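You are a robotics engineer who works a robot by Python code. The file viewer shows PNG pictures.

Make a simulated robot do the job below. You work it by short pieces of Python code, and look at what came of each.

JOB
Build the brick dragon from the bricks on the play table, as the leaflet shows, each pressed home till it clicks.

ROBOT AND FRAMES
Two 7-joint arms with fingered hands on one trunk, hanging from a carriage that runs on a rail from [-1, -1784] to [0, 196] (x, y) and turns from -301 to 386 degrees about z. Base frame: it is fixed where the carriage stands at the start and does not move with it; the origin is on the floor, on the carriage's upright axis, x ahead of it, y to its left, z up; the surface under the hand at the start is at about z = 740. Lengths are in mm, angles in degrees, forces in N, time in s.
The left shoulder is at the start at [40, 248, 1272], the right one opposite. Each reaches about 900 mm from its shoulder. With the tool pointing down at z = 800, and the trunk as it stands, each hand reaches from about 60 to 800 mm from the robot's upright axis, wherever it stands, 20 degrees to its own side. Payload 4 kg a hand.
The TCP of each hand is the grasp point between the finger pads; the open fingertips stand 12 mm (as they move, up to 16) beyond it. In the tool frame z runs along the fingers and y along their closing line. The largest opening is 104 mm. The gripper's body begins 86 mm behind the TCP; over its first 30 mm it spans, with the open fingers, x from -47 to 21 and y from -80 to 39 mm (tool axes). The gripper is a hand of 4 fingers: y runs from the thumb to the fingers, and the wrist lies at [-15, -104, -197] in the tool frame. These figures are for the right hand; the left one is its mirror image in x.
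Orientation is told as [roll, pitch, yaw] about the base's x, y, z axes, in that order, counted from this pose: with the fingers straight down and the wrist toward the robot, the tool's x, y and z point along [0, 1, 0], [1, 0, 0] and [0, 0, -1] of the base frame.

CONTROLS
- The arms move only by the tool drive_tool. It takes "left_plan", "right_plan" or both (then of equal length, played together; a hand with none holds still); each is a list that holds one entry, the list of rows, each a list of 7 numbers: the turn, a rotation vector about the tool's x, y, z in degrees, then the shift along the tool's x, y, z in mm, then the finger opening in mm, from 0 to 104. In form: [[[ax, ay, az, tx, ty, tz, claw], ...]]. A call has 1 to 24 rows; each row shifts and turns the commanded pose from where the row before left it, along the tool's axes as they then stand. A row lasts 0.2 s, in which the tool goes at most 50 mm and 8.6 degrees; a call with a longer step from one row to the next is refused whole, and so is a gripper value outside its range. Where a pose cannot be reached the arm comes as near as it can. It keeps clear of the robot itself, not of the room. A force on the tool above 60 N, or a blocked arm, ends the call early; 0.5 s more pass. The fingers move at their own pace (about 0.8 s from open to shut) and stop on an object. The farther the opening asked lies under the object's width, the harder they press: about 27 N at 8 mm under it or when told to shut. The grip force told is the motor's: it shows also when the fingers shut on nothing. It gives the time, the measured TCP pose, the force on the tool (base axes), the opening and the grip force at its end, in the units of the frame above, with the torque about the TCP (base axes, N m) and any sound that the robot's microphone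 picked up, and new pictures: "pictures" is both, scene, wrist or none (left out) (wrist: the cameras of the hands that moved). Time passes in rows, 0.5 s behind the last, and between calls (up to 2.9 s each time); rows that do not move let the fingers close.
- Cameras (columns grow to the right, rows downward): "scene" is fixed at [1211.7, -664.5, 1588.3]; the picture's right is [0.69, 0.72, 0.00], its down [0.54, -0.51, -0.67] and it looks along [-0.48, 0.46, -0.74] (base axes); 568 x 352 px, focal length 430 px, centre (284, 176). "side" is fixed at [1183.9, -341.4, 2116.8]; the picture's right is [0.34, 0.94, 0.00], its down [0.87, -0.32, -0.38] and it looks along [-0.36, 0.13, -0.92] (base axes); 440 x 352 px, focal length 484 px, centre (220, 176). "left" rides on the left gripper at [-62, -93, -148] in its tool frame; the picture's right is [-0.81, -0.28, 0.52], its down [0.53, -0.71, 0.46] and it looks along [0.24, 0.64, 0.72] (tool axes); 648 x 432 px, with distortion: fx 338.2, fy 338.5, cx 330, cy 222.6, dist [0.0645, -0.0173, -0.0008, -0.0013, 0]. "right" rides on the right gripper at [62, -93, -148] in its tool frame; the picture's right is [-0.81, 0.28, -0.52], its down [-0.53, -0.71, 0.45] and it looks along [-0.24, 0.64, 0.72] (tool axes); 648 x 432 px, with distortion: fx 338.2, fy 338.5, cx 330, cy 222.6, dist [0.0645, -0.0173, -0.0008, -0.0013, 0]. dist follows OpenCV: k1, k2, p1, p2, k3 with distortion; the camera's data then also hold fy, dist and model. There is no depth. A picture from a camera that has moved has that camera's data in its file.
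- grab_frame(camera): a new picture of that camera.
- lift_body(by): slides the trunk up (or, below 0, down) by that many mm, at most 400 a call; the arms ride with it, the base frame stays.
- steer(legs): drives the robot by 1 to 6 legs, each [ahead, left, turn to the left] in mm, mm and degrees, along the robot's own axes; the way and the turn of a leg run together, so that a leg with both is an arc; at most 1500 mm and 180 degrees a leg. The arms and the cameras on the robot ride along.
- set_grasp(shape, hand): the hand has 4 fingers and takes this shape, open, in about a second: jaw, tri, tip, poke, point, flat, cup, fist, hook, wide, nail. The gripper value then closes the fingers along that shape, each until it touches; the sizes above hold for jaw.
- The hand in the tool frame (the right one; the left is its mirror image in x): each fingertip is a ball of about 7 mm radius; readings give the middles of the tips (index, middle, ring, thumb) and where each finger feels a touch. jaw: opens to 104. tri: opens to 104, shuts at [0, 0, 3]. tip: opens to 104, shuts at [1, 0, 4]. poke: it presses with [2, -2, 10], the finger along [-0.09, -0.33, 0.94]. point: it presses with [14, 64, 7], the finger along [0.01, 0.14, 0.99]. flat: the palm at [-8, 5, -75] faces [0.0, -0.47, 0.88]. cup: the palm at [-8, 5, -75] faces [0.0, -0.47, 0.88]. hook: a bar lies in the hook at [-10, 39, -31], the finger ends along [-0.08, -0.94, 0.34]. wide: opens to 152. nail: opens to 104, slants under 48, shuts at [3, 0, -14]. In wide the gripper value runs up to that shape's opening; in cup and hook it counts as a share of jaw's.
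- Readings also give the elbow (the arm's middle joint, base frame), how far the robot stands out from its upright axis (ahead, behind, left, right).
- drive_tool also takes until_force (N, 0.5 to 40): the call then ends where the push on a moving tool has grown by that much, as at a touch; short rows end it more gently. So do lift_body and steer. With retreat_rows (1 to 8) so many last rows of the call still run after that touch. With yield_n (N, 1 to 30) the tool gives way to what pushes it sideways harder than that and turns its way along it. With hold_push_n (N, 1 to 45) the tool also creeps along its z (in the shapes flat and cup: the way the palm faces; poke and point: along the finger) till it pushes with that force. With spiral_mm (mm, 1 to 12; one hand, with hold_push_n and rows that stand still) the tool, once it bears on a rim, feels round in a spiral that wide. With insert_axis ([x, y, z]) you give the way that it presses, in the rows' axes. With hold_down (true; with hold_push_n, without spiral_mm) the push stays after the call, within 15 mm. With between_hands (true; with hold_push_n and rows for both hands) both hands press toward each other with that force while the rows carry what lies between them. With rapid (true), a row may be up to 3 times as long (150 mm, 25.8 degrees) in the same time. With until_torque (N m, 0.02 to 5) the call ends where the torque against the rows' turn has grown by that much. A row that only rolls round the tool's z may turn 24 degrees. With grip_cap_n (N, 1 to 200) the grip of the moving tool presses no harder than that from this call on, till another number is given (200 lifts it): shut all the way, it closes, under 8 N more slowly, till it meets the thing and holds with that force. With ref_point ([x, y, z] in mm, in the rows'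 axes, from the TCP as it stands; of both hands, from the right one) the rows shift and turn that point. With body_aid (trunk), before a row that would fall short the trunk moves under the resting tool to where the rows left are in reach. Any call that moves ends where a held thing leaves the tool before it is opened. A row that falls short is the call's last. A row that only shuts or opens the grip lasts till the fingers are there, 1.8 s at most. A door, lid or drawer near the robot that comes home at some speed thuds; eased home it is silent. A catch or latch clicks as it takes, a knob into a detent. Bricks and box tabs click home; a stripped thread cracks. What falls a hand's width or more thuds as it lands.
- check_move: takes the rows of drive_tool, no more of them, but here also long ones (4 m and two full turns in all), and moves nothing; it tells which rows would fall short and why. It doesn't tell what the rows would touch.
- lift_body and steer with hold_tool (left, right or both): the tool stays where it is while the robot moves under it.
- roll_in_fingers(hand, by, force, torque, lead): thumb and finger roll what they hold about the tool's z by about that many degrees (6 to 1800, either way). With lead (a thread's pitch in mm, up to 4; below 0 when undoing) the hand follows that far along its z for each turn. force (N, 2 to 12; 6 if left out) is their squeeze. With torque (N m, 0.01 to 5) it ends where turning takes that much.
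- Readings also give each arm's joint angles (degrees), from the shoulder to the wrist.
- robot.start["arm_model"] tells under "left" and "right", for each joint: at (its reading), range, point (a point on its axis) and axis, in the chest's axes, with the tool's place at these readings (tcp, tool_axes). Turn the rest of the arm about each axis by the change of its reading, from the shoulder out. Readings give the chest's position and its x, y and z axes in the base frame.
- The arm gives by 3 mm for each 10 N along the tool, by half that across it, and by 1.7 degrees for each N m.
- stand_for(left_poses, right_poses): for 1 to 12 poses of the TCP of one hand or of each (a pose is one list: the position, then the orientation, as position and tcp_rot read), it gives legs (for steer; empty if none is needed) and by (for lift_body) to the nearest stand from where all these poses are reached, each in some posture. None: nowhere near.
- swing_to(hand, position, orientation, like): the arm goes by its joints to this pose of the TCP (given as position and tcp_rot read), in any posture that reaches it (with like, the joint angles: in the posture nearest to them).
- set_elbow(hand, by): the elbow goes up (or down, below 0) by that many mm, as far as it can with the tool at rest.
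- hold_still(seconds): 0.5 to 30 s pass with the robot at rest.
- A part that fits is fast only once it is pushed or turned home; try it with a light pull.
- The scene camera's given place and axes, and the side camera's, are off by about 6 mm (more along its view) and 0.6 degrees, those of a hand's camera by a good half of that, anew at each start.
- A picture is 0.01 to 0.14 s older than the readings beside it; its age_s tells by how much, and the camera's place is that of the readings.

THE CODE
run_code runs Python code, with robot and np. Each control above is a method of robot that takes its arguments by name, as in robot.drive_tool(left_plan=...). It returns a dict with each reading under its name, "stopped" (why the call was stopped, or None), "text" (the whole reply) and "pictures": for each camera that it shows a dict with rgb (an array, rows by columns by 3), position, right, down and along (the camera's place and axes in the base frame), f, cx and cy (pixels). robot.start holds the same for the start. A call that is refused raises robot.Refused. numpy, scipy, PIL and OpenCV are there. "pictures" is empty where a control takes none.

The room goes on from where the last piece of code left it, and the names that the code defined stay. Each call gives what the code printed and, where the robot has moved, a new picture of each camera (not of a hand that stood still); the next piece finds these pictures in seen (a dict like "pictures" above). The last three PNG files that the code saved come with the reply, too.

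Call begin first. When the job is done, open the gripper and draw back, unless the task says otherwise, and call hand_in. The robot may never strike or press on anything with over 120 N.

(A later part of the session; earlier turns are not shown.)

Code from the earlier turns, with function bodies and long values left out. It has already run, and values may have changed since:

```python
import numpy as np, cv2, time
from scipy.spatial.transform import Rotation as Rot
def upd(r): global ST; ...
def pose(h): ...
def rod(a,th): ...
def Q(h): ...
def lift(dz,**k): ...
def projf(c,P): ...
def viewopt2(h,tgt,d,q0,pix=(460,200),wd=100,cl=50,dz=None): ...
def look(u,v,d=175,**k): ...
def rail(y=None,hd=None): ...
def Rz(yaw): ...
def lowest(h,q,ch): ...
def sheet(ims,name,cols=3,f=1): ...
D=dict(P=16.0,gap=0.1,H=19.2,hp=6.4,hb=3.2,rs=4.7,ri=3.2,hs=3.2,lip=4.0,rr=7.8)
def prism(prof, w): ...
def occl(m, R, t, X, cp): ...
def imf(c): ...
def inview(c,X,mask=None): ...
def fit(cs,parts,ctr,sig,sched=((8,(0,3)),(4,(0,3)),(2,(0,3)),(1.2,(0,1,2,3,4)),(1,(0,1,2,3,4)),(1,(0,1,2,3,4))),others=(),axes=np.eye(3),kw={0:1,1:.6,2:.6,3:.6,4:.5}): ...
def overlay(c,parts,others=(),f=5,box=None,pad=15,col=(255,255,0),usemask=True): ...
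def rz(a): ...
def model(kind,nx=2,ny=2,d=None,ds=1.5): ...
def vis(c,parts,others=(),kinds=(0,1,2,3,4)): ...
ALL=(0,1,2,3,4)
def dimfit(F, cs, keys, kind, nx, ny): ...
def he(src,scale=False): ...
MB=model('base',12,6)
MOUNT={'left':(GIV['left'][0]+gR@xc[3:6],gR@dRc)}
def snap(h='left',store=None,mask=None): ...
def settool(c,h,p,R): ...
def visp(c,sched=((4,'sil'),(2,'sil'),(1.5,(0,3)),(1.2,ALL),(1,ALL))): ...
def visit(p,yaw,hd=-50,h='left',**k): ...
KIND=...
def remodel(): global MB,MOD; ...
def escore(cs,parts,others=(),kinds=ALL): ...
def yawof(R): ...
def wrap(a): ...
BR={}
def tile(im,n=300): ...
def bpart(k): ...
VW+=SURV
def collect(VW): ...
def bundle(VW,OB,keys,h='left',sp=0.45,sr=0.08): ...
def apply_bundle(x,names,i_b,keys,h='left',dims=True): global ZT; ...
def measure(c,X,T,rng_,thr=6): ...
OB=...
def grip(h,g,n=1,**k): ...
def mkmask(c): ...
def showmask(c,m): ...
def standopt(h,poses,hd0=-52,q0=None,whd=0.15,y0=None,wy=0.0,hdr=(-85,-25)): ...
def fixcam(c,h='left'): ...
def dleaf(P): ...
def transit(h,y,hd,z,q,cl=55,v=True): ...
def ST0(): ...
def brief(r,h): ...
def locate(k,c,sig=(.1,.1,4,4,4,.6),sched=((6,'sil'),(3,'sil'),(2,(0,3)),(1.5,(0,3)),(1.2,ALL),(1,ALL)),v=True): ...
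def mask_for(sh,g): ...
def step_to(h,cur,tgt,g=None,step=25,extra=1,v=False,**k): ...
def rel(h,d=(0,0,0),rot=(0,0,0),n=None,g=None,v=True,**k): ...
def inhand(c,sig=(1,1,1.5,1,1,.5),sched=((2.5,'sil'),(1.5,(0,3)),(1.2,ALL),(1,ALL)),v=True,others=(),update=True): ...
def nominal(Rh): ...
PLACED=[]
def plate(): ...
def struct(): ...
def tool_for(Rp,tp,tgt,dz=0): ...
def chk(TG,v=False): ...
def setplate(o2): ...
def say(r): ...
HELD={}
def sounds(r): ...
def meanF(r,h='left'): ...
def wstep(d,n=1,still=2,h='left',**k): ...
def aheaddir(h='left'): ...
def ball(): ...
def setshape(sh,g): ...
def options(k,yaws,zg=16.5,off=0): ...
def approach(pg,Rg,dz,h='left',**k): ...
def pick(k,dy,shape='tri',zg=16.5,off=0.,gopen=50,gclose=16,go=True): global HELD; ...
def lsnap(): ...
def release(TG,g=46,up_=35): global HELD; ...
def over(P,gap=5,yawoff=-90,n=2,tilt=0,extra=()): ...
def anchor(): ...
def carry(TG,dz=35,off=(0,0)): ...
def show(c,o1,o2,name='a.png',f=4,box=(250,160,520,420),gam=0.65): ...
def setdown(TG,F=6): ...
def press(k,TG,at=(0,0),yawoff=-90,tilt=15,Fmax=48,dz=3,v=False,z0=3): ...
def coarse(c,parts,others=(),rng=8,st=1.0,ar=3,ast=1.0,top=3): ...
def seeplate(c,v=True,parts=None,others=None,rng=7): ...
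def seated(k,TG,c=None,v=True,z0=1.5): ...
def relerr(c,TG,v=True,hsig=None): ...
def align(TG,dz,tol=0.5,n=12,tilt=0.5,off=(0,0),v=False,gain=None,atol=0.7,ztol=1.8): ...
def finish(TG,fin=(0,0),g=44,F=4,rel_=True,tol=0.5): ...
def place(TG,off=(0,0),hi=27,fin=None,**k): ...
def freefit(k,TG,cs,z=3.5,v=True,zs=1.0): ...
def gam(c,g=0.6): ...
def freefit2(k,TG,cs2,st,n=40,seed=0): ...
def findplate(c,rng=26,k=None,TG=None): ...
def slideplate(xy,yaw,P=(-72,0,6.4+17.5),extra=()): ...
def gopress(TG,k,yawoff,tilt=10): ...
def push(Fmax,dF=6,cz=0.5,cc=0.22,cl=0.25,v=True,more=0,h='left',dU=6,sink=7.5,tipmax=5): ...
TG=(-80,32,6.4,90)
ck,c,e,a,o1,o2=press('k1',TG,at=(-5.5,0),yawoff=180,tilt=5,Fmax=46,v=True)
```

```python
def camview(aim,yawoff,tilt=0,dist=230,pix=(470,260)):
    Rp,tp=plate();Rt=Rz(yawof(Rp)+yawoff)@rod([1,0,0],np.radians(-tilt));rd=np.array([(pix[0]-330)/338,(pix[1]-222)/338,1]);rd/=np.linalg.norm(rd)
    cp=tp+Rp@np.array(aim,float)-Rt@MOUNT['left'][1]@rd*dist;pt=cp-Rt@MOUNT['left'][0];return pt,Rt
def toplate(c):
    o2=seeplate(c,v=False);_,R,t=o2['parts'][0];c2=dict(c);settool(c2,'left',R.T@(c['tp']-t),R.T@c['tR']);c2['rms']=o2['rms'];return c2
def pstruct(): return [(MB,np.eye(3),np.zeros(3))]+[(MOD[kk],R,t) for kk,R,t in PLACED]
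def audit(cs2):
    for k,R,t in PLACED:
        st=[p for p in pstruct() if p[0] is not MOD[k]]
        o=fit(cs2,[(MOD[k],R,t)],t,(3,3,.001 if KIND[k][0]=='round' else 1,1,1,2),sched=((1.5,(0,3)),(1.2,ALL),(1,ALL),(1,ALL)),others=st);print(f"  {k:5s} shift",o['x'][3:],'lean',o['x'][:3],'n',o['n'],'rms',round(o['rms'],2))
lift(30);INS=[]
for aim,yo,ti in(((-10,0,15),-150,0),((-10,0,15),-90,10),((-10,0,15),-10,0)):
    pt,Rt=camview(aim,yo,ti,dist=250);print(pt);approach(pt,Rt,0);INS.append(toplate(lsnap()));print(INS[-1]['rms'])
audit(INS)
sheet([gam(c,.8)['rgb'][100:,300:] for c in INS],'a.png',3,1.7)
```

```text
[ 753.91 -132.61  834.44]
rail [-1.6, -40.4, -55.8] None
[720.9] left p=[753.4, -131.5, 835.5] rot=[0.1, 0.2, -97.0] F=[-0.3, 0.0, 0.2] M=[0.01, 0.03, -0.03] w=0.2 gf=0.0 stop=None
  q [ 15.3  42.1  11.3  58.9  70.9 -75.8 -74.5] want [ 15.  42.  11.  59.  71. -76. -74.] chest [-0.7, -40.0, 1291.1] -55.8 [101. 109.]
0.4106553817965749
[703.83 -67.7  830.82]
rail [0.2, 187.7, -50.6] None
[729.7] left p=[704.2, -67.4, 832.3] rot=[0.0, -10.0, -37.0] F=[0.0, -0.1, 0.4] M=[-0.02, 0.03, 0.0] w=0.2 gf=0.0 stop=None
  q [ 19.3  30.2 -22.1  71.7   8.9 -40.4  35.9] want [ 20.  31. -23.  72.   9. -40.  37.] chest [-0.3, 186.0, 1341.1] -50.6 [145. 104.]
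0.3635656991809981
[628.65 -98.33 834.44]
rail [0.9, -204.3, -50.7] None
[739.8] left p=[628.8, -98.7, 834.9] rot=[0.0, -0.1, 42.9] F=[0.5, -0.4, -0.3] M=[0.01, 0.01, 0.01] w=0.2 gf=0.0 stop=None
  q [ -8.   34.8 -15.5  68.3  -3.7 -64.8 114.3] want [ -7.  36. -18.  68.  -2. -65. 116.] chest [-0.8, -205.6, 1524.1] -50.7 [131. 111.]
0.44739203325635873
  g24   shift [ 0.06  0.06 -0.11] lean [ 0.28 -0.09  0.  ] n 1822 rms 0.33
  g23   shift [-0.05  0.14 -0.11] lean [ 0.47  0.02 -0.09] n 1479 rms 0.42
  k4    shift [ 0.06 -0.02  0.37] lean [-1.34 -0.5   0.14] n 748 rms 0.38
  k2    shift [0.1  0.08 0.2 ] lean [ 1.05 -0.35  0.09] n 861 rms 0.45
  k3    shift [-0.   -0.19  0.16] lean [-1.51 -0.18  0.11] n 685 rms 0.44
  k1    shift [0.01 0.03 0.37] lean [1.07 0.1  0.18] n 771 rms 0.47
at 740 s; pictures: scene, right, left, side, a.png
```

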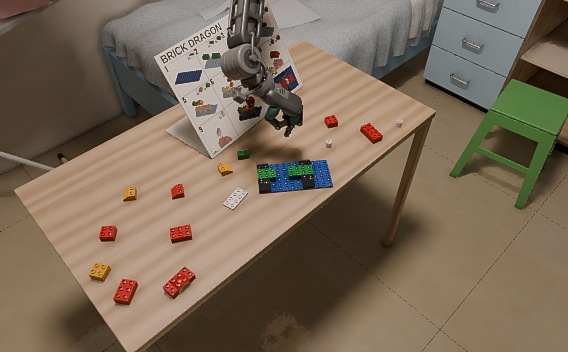

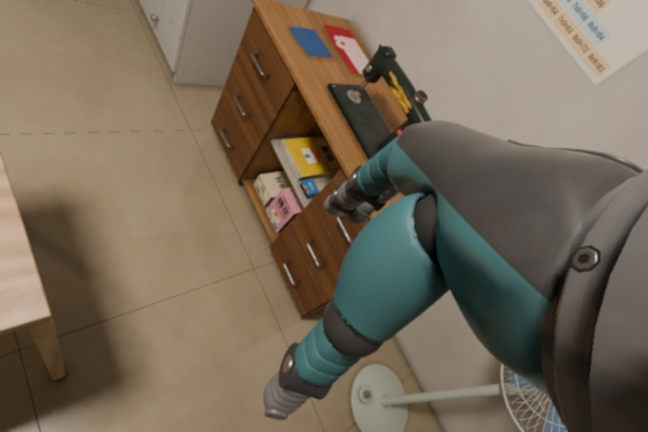

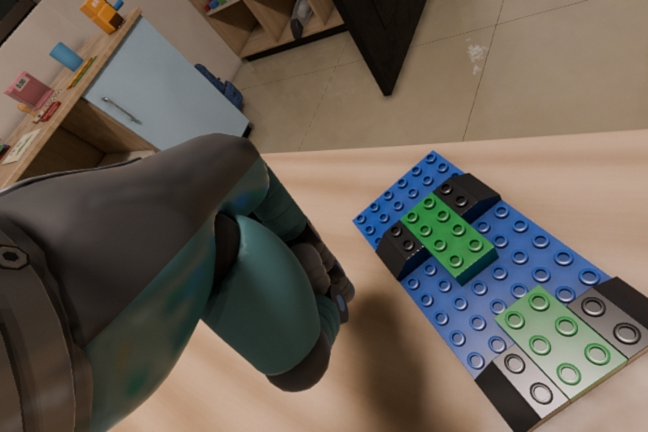

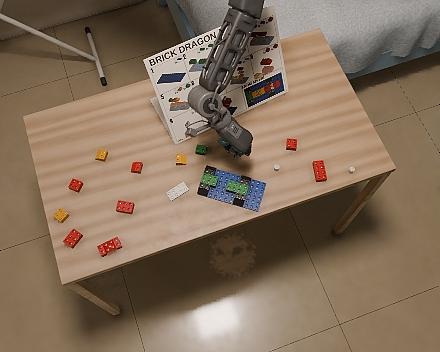

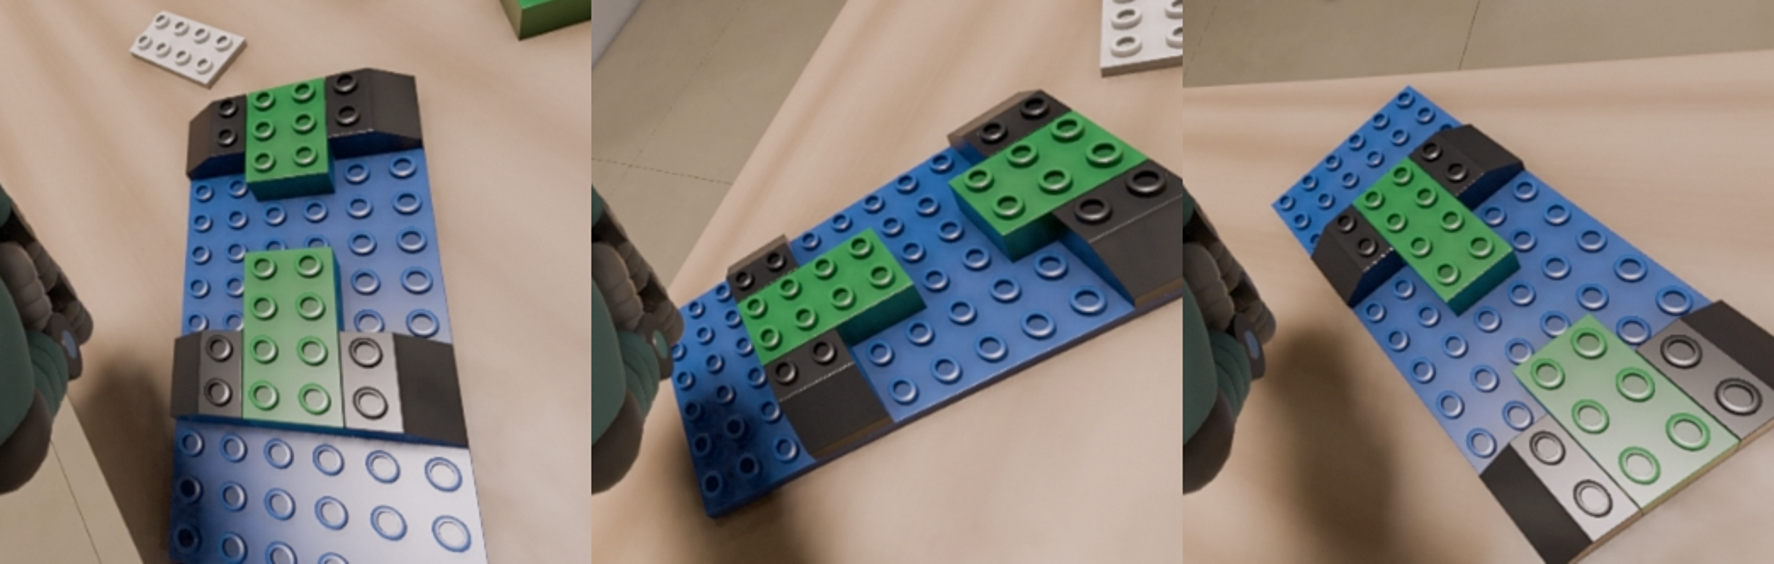

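```python
for k in('ys2','gs','k2','k3','rs','ys1','k4'):
    for vi,c in enumerate(VW):
        if not any(o[0]==vi and o[1]==k for o in OB):continue
        if k=='k2' and vi not in(0,2,7,12):continue
        t=np.array(eval({'k2':'[704.1,-283.3,740.7]','k3':'[531.5,-97.2,740.7]','k4':'[555.5,52.2,740.7]'}.get(k,'list(BR[k]["t"])')));R=rz({'k2':2.2,'k3':-20,'k4':-49}.get(k,BR[k]['yaw']))
        o=fit([c],[(MOD[k],R,t)],t,(3,3,2,2,2,.5),sched=((3,'sil'),(1.5,(0,3)),(1.2,ALL),(1,ALL),(1,ALL)),axes=R);print(k,vi,o['x'],round(o['rms'],2))
for lip in(6.4,7.2,8.0):
    D['lip']=lip;remodel();MOD['base']=MB;print('lip',lip);audit(INS)
D['lip']=6.4;remodel();MOD['base']=MB
```

```text
ys2 3 [ 0.07 -2.07  0.06  0.48 -0.19 -0.03] 0.29
ys2 15 [ 0.42 -1.57  0.19  0.42  0.   -0.09] 0.35
ys2 16 [ 0.6   0.82 -0.16 -0.19  0.29  0.  ] 0.28
gs 15 [ 0.04 -0.56 -0.17 -0.04  0.13 -0.27] 0.3
k2 0 [ 0.1  -0.62  0.02 -0.15 -0.3   0.01] 0.28
k2 2 [ 0.17 -0.65  0.06  0.17  0.13  0.02] 0.26
k2 7 [ 0.05 -0.74  0.07  0.58 -0.47  0.08] 0.27
k2 12 [ 0.04 -0.64  0.04 -0.13 -0.22  0.04] 0.29
k3 14 [ 0.01 -0.26 -0.13  0.38  0.41  0.02] 0.29
k3 15 [-0.14 -0.44  0.18  0.08 -0.11  0.02] 0.28
rs 16 [-0.13 -0.98 -0.09  0.58 -0.01  0.08] 0.22
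rs 17 [-0.29 -0.71 -0.29 -1.14  0.89  0.03] 0.27
ys1 17 [-0.26 -0.79 -0.14 -1.03  0.68  0.14] 0.25
k4 14 [ 0.08 -0.06 -0.    0.15  0.43 -0.1 ] 0.32
lip 6.4
  g24   shift [ 0.06  0.06 -0.11] lean [ 0.28 -0.09  0.  ] n 1822 rms 0.33
  g23   shift [-0.05  0.14 -0.11] lean [ 0.47  0.02 -0.09] n 1479 rms 0.42
  k4    shift [ 0.06 -0.02  0.37] lean [-1.34 -0.5   0.14] n 748 rms 0.38
  k2    shift [0.1  0.08 0.2 ] lean [ 1.05 -0.35  0.09] n 861 rms 0.45
  k3    shift [-0.   -0.19  0.16] lean [-1.51 -0.18  0.11] n 685 rms 0.44
  k1    shift [0.01 0.03 0.37] lean [1.07 0.1  0.18] n 771 rms 0.47
lip 7.2
  g24   shift [ 0.06  0.06 -0.11] lean [ 0.28 -0.09  0.  ] n 1822 rms 0.33
  g23   shift [-0.05  0.14 -0.11] lean [ 0.47  0.02 -0.09] n 1479 rms 0.42
  k4    shift [0.1  0.23 0.13] lean [-0.38 -0.5   0.2 ] n 744 rms 0.39
  k2    shift [ 0.07  0.05 -0.19] lean [ 0.73 -0.05  0.16] n 809 rms 0.48
  k3    shift [-0.02  0.07 -0.09] lean [-0.52 -0.19  0.07] n 675 rms 0.45
  k1    shift [-0.13 -0.11 -0.11] lean [-0.29  0.2   0.23] n 683 rms 0.52
lip 8.0
  g24   shift [ 0.06  0.06 -0.11] lean [ 0.28 -0.09  0.  ] n 1822 rms 0.33
  g23   shift [-0.05  0.14 -0.11] lean [ 0.47  0.02 -0.09] n 1479 rms 0.42
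  k4    shift [ 0.05  0.46 -0.17] lean [ 0.64 -0.32  0.17] n 706 rms 0.42
  k2    shift [ 0.04  0.02 -0.27] lean [0.64 0.04 0.22] n 785 rms 0.5
  k3    shift [-0.01  0.32 -0.33] lean [ 0.52 -0.23  0.05] n 642 rms 0.46
  k1    shift [-0.21 -0.23 -0.21] lean [-0.56  0.47  0.19] n 674 rms 0.52
at 740 s; pictures: none, as the robot has not moved
```

```python
D['lip']=7.0;remodel();MOD['base']=MB
pick('r23b',-90,zg=16.5)
TG=(24,0,25.6,0);place(TG)
```

```text
rail [0.7, -150.8, -55.8] None
[748.2] left p=[641.9, -451.9, 803.2] rot=[-0.1, 0.2, -29.4] F=[-0.2, 0.3, -0.5] M=[0.03, 0.04, 0.01] w=0.2 gf=0.1 stop=None
  q [ 22.   32.  -29.3  75.9   9.6 -58.2  52. ] want [ 23.  33. -31.  76.  10. -58.  54.] chest [0.2, -149.6, 1315.1] -55.8 [66. 78.]
r23b [ 641.53 -452.13  740.51] 60.48 x [-0.01  0.   -0.14  0.34  0.28 -0.23] n 361 rms 0.32 in tool [-0.39  0.04 61.32]
   to go [ 1.05 -0.17  9.41] rms 0.32
   to go [-0.16  0.65  9.59] rms 0.32
r23b [ 640.28 -451.34  740.79] 60.56 x [-0.01 -0.    0.02 -0.41 -0.14  0.05] n 253 rms 0.3 in tool [-0.87 -0.04 15.97]
  [755.8] z=756.9 F=[0.1, 0.0, -0.3] M=[-0.04, 0.01, -0.01] w=24.5 gf=27.6 touch=[[-8.1, 15.9, 3.7], [7.7, 15.8, 3.1], None, [-0.1, -15.9, 3.2]] []
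 inhand [-0.6   0.48 16.  ] dev [0.24 0.4  2.12] chg [0.06 0.33 2.22 0.19 0.56 0.02] n 241 rms 0.33
  [756.9] z=792.4 F=[0.2, 0.2, -0.3] M=[-0.02, 0.0, 0.0] w=24.1 gf=26.2 touch=[[-8.7, 16.3, 3.9], [7.9, 16.6, 3.6], None, [0.1, -15.8, 2.1]] []
 inhand [-0.27  0.68 15.97] dev [0.72 1.54 1.72] chg [ 0.46  1.14 -0.39  0.08  0.3  -0.04] n 281 rms 0.26
rail [-0.9, 157.0, -53.6] None
[765.4] left p=[705.8, -111.1, 822.2] rot=[-1.8, -0.7, -35.1] F=[0.2, -0.3, 0.2] M=[0.02, -0.03, -0.02] w=24.4 gf=27.0 stop=None
  q [ 22.2  32.8 -18.   74.8  20.  -55.1  30.5] want [ 23.  34. -19.  75.  21. -55.  31.] chest [0.2, 153.8, 1291.2] -53.6 [118.  98.]
 plate [ 690.92 -130.67  740.31] 52.99 n 2702 rms 0.39
 inhand [ 1.02  0.48 15.97] dev [0.69 1.42 0.8 ] chg [-0.04 -0.11 -0.92  1.31 -0.21 -0.  ] n 315 rms 0.3
  err [ 1.01  0.19 40.19] ang [-0.08  0.45  1.05] rms 0.31 0.39
  err [-1.53 -0.14  7.35] ang [-0.06 -0.24 -0.43] rms 0.49 0.41
  err [-0.5  -0.39  7.59] ang [-0.11 -0.13 -0.24] rms 0.52 0.41
  err [0.67 0.88 8.71] ang [-0.3   0.05  1.02] rms 0.32 0.41
  err [0.66 0.88 8.42] ang [-0.32  0.    0.23] rms 0.31 0.41
  err [ 0.76 -0.09  8.27] ang [-0.27  0.03  0.24] rms 0.3 0.42
  err [-0.37  0.35  7.13] ang [-0.25  0.32 -2.21] rms 0.3 0.41
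  err [-0.5   0.35  7.1 ] ang [-0.22  0.28 -0.79] rms 0.3 0.41
  err [0.8  0.27 7.07] ang [-0.34  0.57  1.12] rms 0.31 0.42
  err [ 0.91 -0.47  7.66] ang [-0.34  0.24  0.42] rms 0.31 0.41
  err [0.06 0.87 6.55] ang [-0.4   0.2   0.36] rms 0.33 0.41
  err [-0.01 -0.39  6.53] ang [-0.35  0.17  0.41] rms 0.31 0.41
  down: True []
  now [-1.31 -0.17  3.3 ] ang [-0.43 -0.11  2.97] inhand [-0.27 -0.04 16.04] plate [ 691.5  -130.91  741.07] 52.94 F [-0.2, 0.0, 0.9] rms 0.39 0.42
Traceback (most recent call last):
  File "code73", line 4, in <module>
    TG=(24,0,25.6,0);place(TG)
                     ~~~~~^^^^
  File "code57", line 47, in place
    finish(TG,fin,**k)
    ~~~~~~^^^^^^^^^^^^
  File "code57", line 37, in finish
    assert e[2]<3.7 and np.abs(e[:2]).max()<1.3
           ^^^^^^^^^^^^^^^^^^^^^^^^^^^^^^^^^^^^
AssertionError
at 775 s; pictures: scene, right, left, side, a.png, b.png
```

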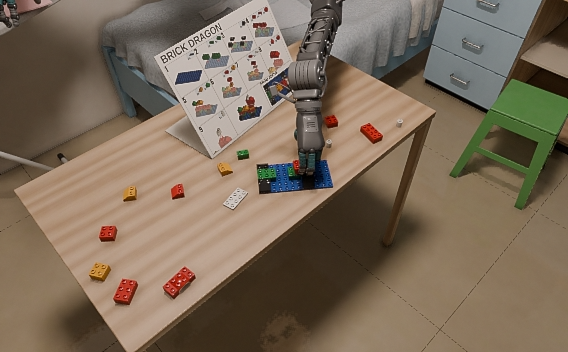

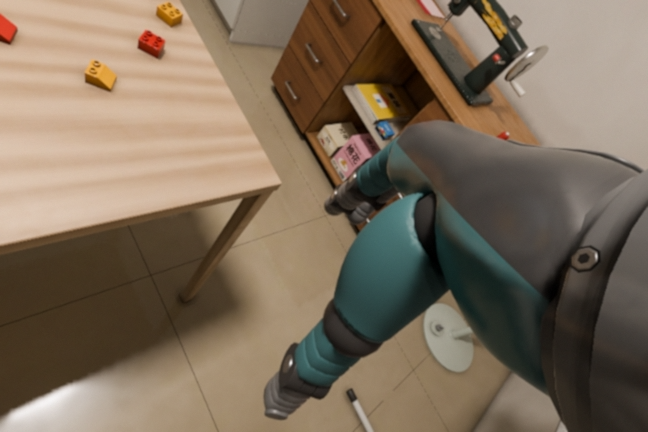

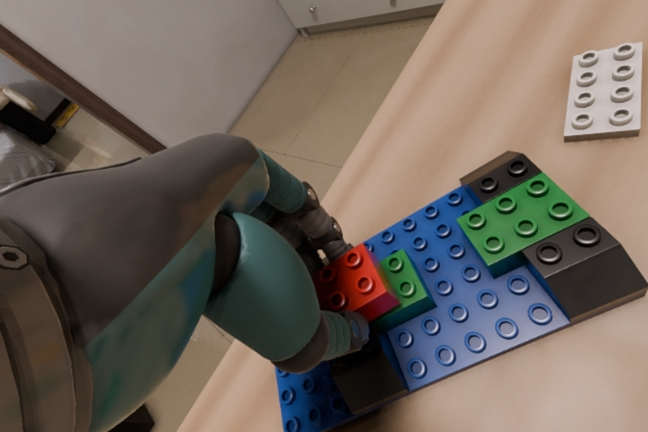

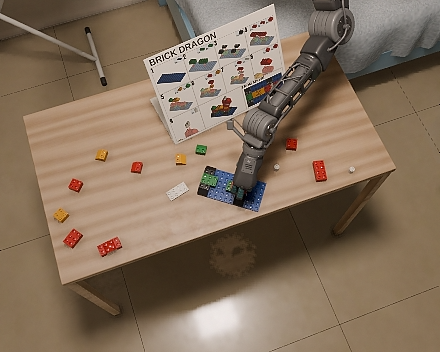

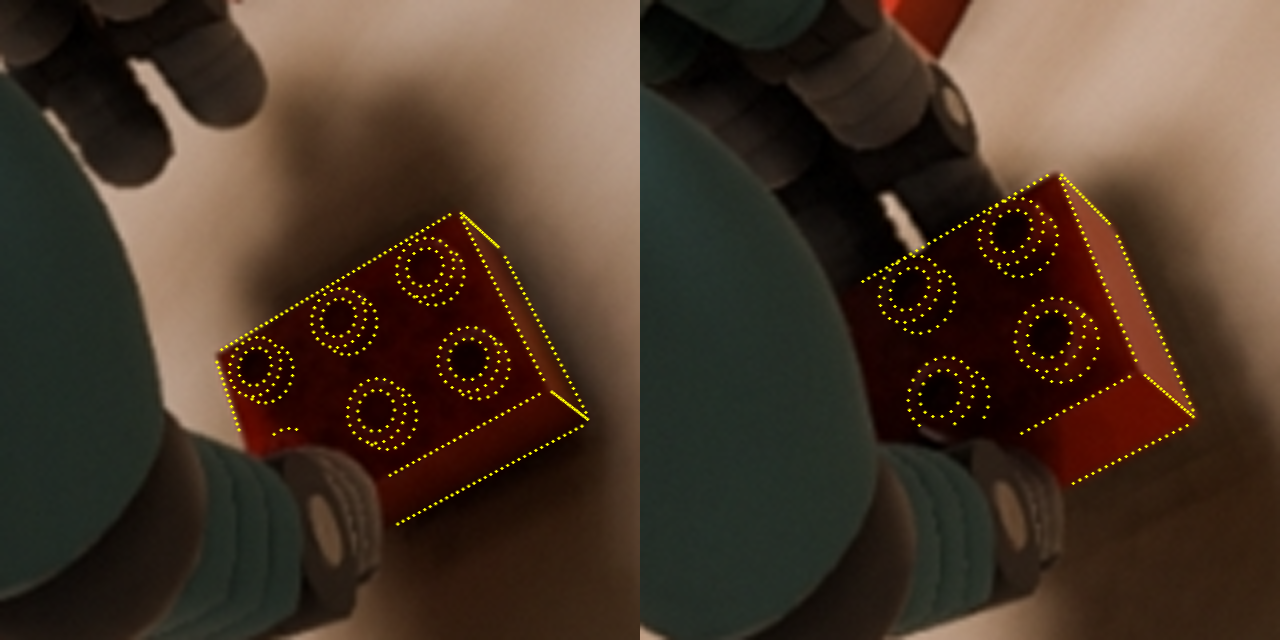

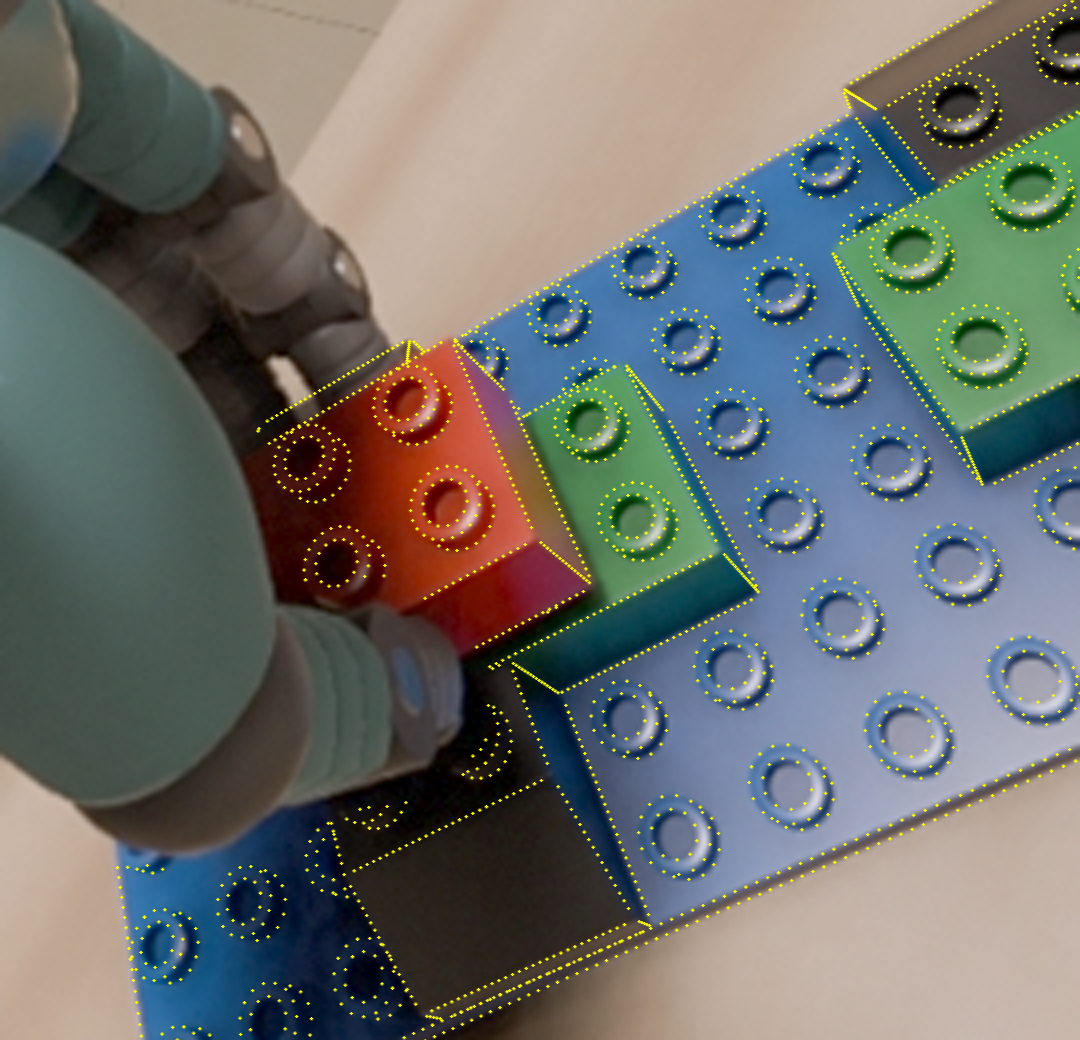

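```python
def finish(TG,fin=(0,0),g=44,F=4,rel_=True,tol=0.5,tries=4,zmax=3.8):
    fin=np.array(fin,float)
    for t in range(tries):
        c,e,a,o1,o2=align(TG,7,tol=tol,off=fin);show(c,o1,o2,'b.png')
        assert o2['rms']<0.48
        e,a=setdown(TG,F)
        if e[2]<zmax and np.abs(e[:2]).max()<1.1 and abs(a[2])<1.3 and np.abs(a[:2]).max()<2:break
        assert t<tries-1
        lift(max(2,7.5-e[2]))
    if rel_:
        c,e,a,o1,o2=release(TG,g);show(c,o1,o2,'b.png')
        assert e[2]<4.0 and np.abs(a).max()<3 and o1['rms']<0.47
lift(4.5);c=lsnap();inhand(c,sig=(.5,.5,3,1.5,1.5,.2),sched=((4,'sil'),(2,(0,3)),(1.2,ALL),(1,ALL)));anchor();HELD['sig']=(.5,.5,2.5,1.2,1,.15)
finish(TG)
```

```text
inhand [ 0.05  0.02 16.06] dev [-0.04  1.58 -1.11] chg [-0.23 -0.03  0.26  0.33  0.01  0.02] n 314 rms 0.31
  err [-0.79  0.18  7.58] ang [-0.74 -0.09  2.7 ] rms 0.31 0.41
  err [1.03 0.05 7.65] ang [-0.31 -0.08 -0.9 ] rms 0.33 0.41
  err [-0.31  0.61  7.36] ang [-0.17  0.01 -0.24] rms 0.32 0.41
  err [-0.13 -0.69  6.55] ang [-0.18 -0.06 -0.22] rms 0.32 0.41
  err [-0.13  0.59  7.39] ang [-0.2  -0.05 -0.21] rms 0.32 0.41
  err [-0.06  0.38  7.48] ang [-0.2  -0.04 -0.26] rms 0.32 0.41
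  down: True []
  now [-1.   -0.01  3.21] ang [-0.21 -0.19 -0.49] inhand [ 0.7   0.07 16.07] plate [ 692.45 -130.03  741.4 ] 53.01 F [-0.3, 0.4, 1.4] rms 0.33 0.41
  open 45.4 []
  seated r23b [-0.03 -0.02  2.73] ang [ 0.47 -2.33  0.18] n 376 rms 0.43 0.39 plate [ 692.1  -130.21  741.46] 52.96
at 782 s; pictures: scene, right, left, side, b.png
```

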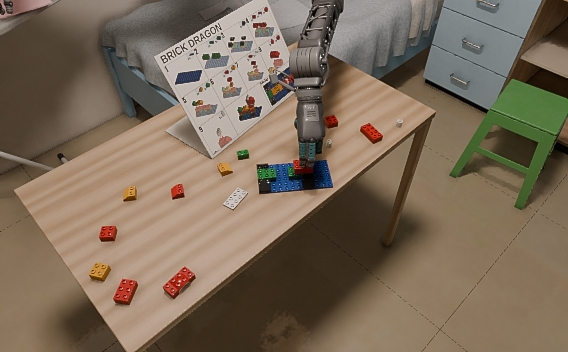

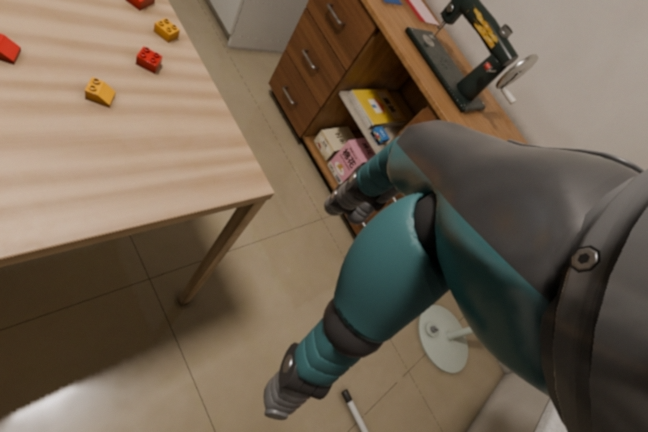

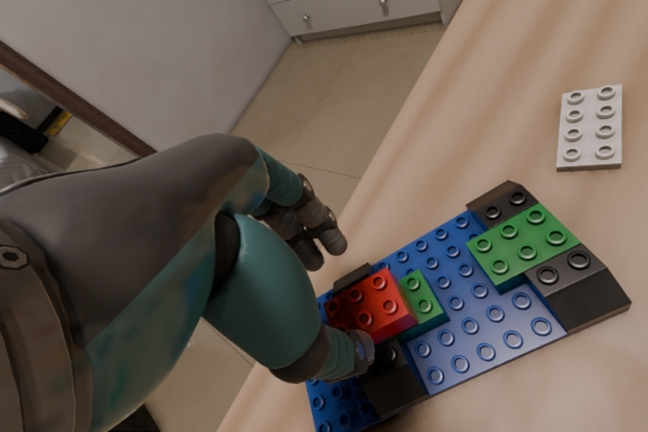

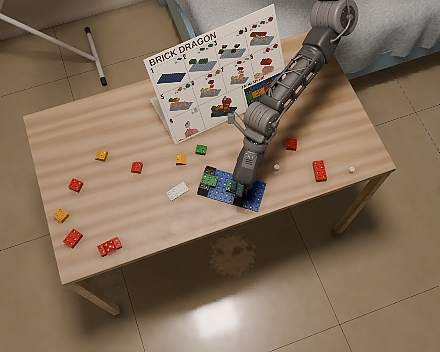

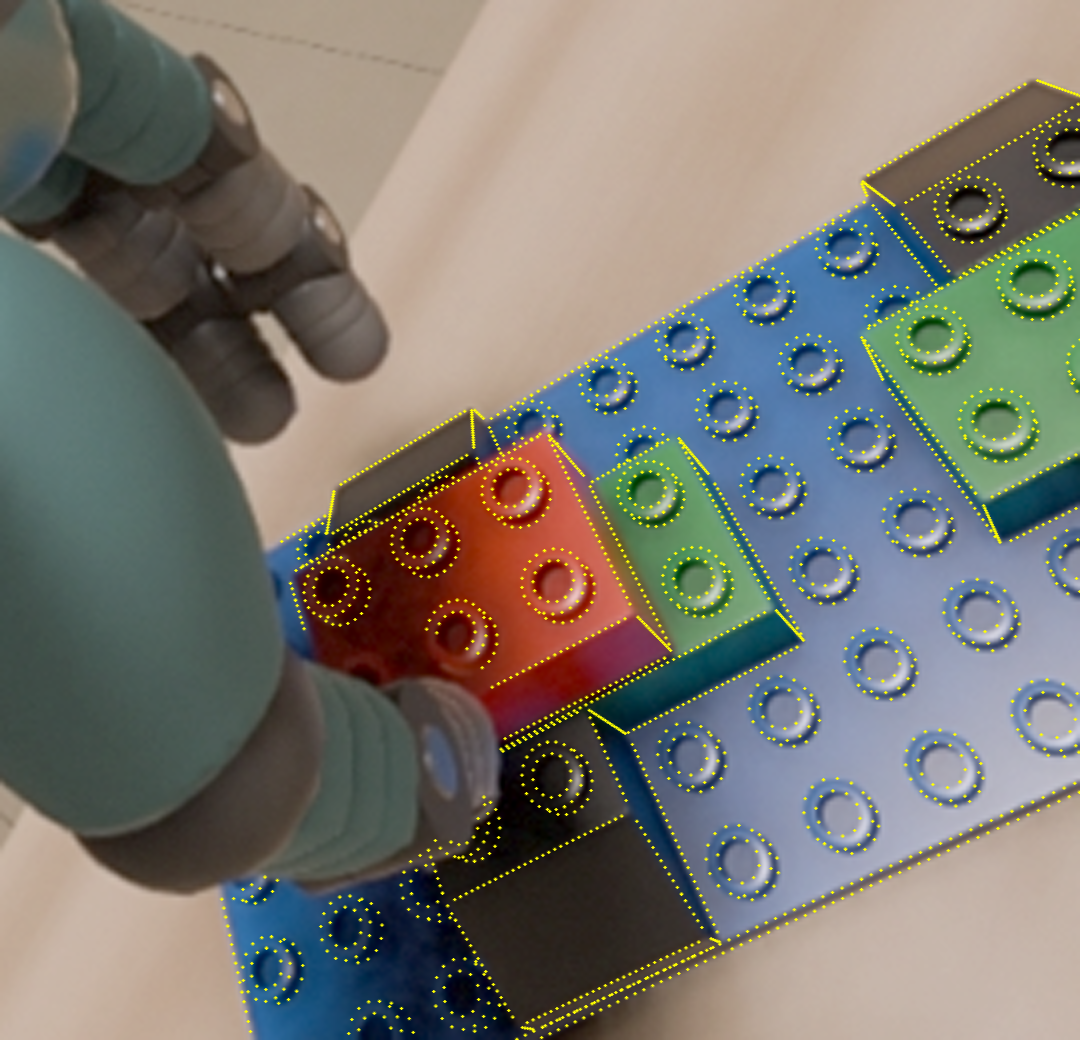

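```python
c1=lsnap();rel('left',(15,-20,-15),v=False);c2=lsnap()
e,a,o,cs2,st=freefit('r23b',TG,[c2,c1]);o=freefit2('r23b',TG,cs2,st,n=8)
```

```text
free r23b [-1.07 -0.16  3.12] ang [-0.39 -0.3  -0.29] sd [0.25 0.25 0.16 0.11 0.18 0.29] rms 0.34
5.47 [-1.04 -0.19  3.07] [-0.42 -0.36 -0.26] 0.35
5.47 [-1.05 -0.19  3.07] [-0.43 -0.33 -0.25] 0.34
5.47 [-1.01 -0.2   3.03] [-0.39 -0.42 -0.21] 0.34
5.47 [-0.96 -0.26  2.94] [-0.44 -0.5  -0.2 ] 0.36
at 783 s; pictures: scene, left, side
```

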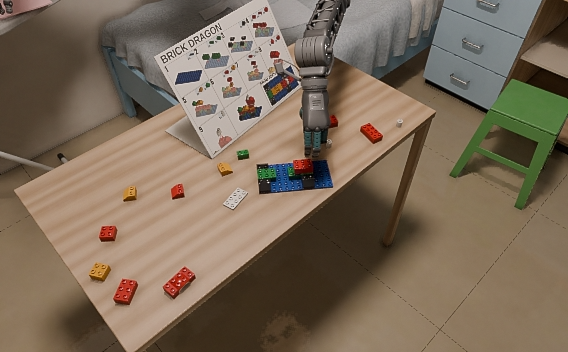

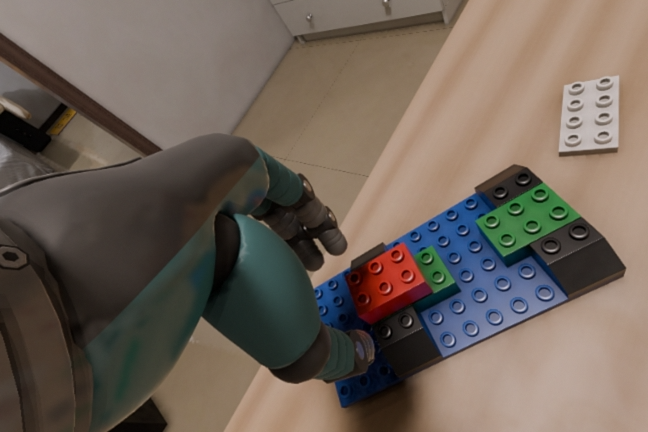

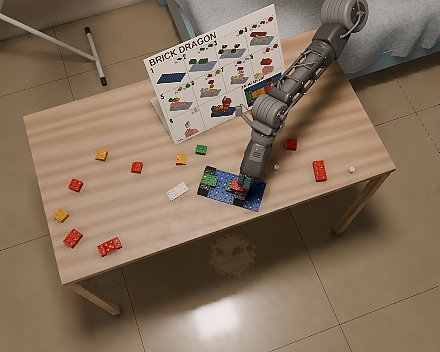

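```python
ck,c,e,a,o1,o2=press('r23b',TG,at=(-0.5,0),Fmax=16,v=True,tilt=12)
e,a,o,cs2,st=freefit('r23b',TG,[c],z=2.5)
```

```text
ball [-0.35  0.41 11.51] rms 0.42 clear [112.  76.]
   F [ 0.45 -0.06  1.46] moved [ 0.9 -1.  -0.2] tip [-2.0, 1.2, 2.7] [] 
   F [ 0.08 -0.3   3.47] moved [ 1.8 -0.3 -0.5] tip [-2.0, 1.2, 2.7] [] 
   F [-0.25  0.17  7.4 ] moved [ 0.6 -2.1 -0.9] tip [-2.7, 0.5, 2.8] [] 
   F [ 0.84 -1.21  8.76] moved [-0.3 -2.  -2.6] tip [-3.1, 2.5, 4.4] [] 
   F [ 2.06 -2.17 10.1 ] moved [ 0.8 -1.6 -3.2] tip [-2.7, 0.8, 3.2] [] 
   F [ 1.72 -0.53 15.49] moved [ 2.  -2.4 -4.5] tip [-2.0, -0.1, 2.8] [] 
   F [ 0.45  0.39 17.04] moved [ 1.7 -2.4 -4. ] tip [-2.0, -0.1, 2.8] [] 
   F [-0.47 -0.29 13.69] moved [ 1.9 -2.1 -2.5] tip [-2.0, -0.1, 2.8] [] 
   F [ 0.8  -0.09  7.94] moved [ 2.  -1.9 -2.9] tip [-2.0, -0.1, 2.8] [] 
   F [ 0.07 -0.97  4.42] moved [ 2.  -2.  -2.8] tip [-2.0, -0.1, 2.8] [] 
   F [-0.33  0.41  0.91] moved [ 1.9 -1.7 -2.5] tip [-1.9, 4.1, 4.4] [] 
  push: peak [ 0.45  0.39 17.04] moved [ 1.7 -2.4 -4. ] end [ 1.9 -1.7 -2.5] heard [] at max
  seated r23b [-0.02 -0.02  3.78] ang [ 2.09 -0.88  0.01] n 360 rms 0.59 0.41 plate [ 692.89 -129.77  741.47] 52.37
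  free r23b [ 0.67 -3.05  3.32] ang [-0.57 -1.21  0.45] sd [0.42 0.37 0.27 0.21 0.41 0.46] rms 0.52
at 799 s; pictures: scene, right, left, side
```

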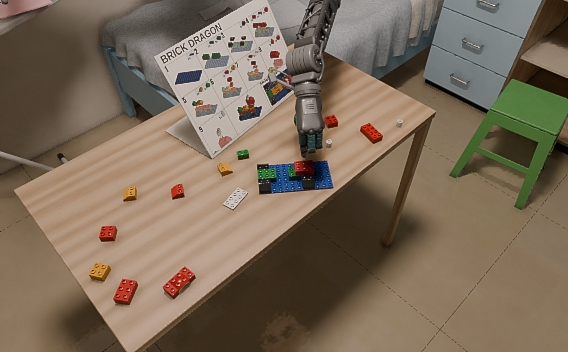

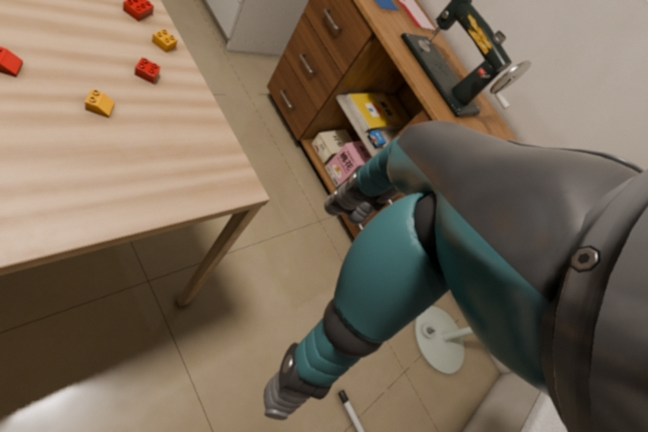

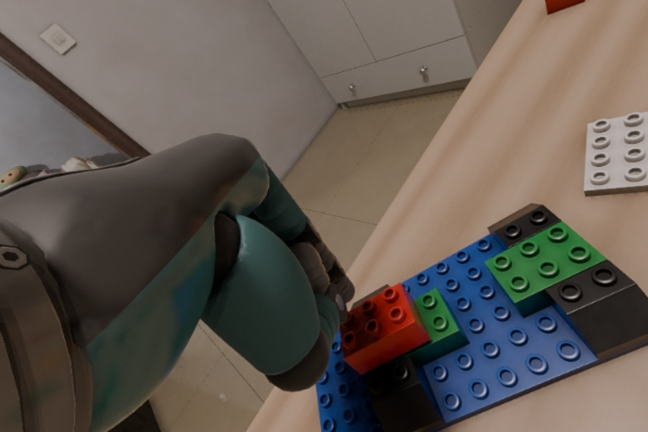

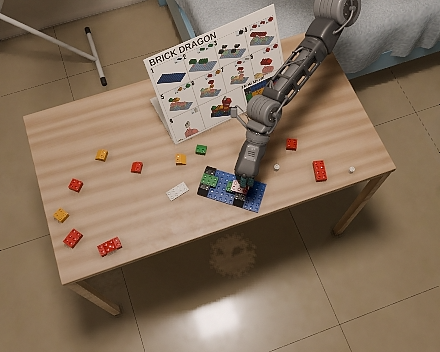

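```python
def freefit(k,TG,cs,z=3.1,v=True,zs=1.0,rng=6):
    cs2=[]
    for c in cs:
        Rp,tp=plate();oth=[(MOD[k],Rp@rz(TG[3]),tp+Rp@(np.array(TG[:3])+[0,0,z]))]
        o2=seeplate(c,v=False,parts=[p for p in struct() if p[0] is not MOD[k]],others=oth);_,R,t=o2['parts'][0]
        c2=dict(c);settool(c2,'left',R.T@(c['tp']-t),R.T@c['tR']);cs2.append(c2)
        if o2['rms']<0.45:setplate(o2)
    st=[(MB,np.eye(3),np.zeros(3))]+[(MOD[kk],R,t) for kk,R,t in PLACED if kk!=k];t=np.array(TG[:3],float)+[0,0,z];best=None;rnd=KIND[k][0]=='round'
    for pp in coarse(cs2[0],[(MOD[k],rz(TG[3]),t)],st,rng=rng,st=0.5,ar=0 if rnd else 8,top=5):
        o=fit(cs2,pp,pp[0][2],(1.5,1.5,.001 if rnd else 2,2,2,zs),sched=((2,(0,3)),(1.5,(0,3)),(1.2,ALL),(1,ALL),(1,ALL)),others=st);e=escore(cs2,o['parts'],st)
        if best is None or e>best[0]:best=(e,o)
    o=best[1];_,R,t=o['parts'][0];e=t-TG[:3];a=Rot.from_matrix(R@rz(TG[3]).T).as_rotvec(degrees=True)
    if v:print('  free',k,e,'ang',a,'rms',round(o['rms'],2))
    return e,a,o,cs2,st
def regrasp(k,TG,dy=-90,zg=16.5,off=0,shape='tri',gopen=46,gclose=16):
    global HELD
    setshape(shape,gopen);Rp,tp=plate();p=tp+Rp@(np.array(TG[:3],float)+[0,0,3+zg+32]);Rt=Rz(yawof(Rp)+TG[3]+dy)
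    c=lsnap();step_to('left',(c['tp'],c['tR']),(p,Rt),until_force=4)
    for dz in(18,None):
        c=lsnap();e,a,o,cs2,st=freefit(k,TG,[c],zs=0.5);assert o['rms']<0.45;_,R,t=o['parts'][0];c2=cs2[0]
        pt=t+R@[off,0,zg];Rt=Rz(yawof(R)+dy)
        if dz:step_to('left',(c2['tp'],c2['tR']),(pt+[0,0,dz],Rt),until_force=4)
    d=c2['tR'].T@(pt-c2['tp']);print('  to go',d)
    if np.abs(d[:2]).max()>1:rel('left',(d[0]*.7,d[1]*.7,0),v=False)
    r=upd(robot.lift_body(by=-float(d[2]),until_force=3));assert not r['stopped']
    c=lsnap();e,a,o,cs2,st=freefit(k,TG,[c],zs=0.3);_,R,t=o['parts'][0];c2=cs2[0]
    HELD=dict(k=k,R=c2['tR'].T@R,t=c2['tR'].T@(t-c2['tp']));HELD['Rn']=nominal(HELD['R']);print(HELD['t'])
    r=grip('left',gclose,2);say(r);lift(6)
    c=lsnap();o=inhand(c,sig=(.7,.7,3,1.5,1.5,.3),sched=((4,'sil'),(2.5,'sil'),(1.5,(0,3)),(1.2,ALL),(1,ALL)));anchor();HELD['sig']=(.5,.5,2,1.2,1,.15)
lift(10);regrasp('r23b',TG)
```

```text
free r23b [-0.14 -0.46  2.38] ang [ 1.78  0.49 -0.06] rms 0.53
Traceback (most recent call last):
  File "code77", line 31, in <module>
    lift(10);regrasp('r23b',TG)
             ~~~~~~~^^^^^^^^^^^
  File "code77", line 21, in regrasp
    c=lsnap();e,a,o,cs2,st=freefit(k,TG,[c],zs=0.5);assert o['rms']<0.45;_,R,t=o['parts'][0];c2=cs2[0]
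                                                           ^^^^^^^^^^^^^
AssertionError
at 804 s; pictures: scene, right, left, side
```

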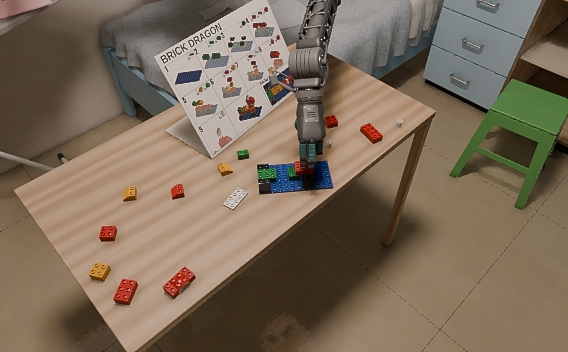

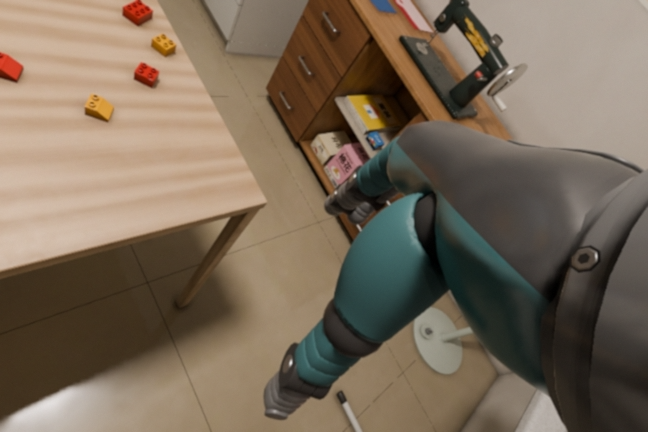

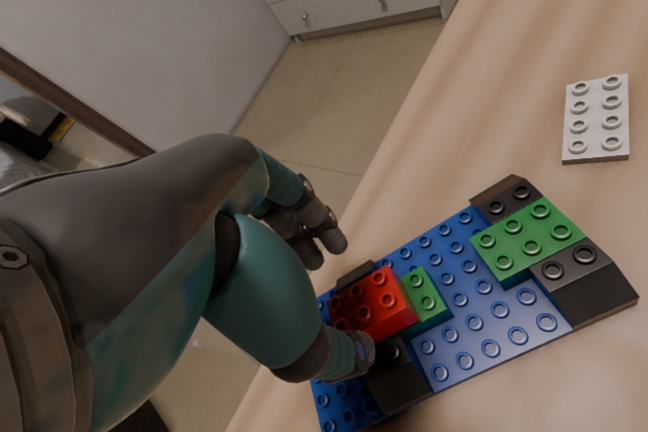

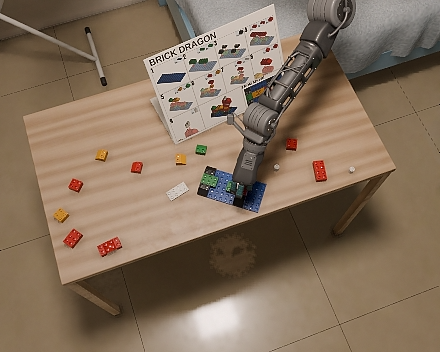

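```python
c1=lsnap();rel('left',(15,-20,-10),v=False);c2=lsnap()
e,a,o,cs2,st=freefit('r23b',TG,[c2,c1]);o=freefit2('r23b',TG,cs2,st,n=14)
sheet([tile(overlay(gam(c),o['parts'],st,f=7,pad=12),700) for c in cs2],'a.png',2)
```

```text
free r23b [ 0.19 -0.39  1.47] ang [ 6.59  0.02 -0.1 ] rms 0.3
5.06 [ 0.26 -0.37  1.35] [ 6.84 -0.11 -0.02] 0.31
5.06 [ 0.27 -0.41  1.3 ] [ 6.8  -0.11 -0.01] 0.32
5.06 [ 0.26 -0.38  1.33] [ 6.83 -0.09 -0.03] 0.31
5.06 [ 0.24 -0.36  1.38] [ 6.82 -0.07 -0.03] 0.31
at 804 s; pictures: scene, left, side, a.png
```

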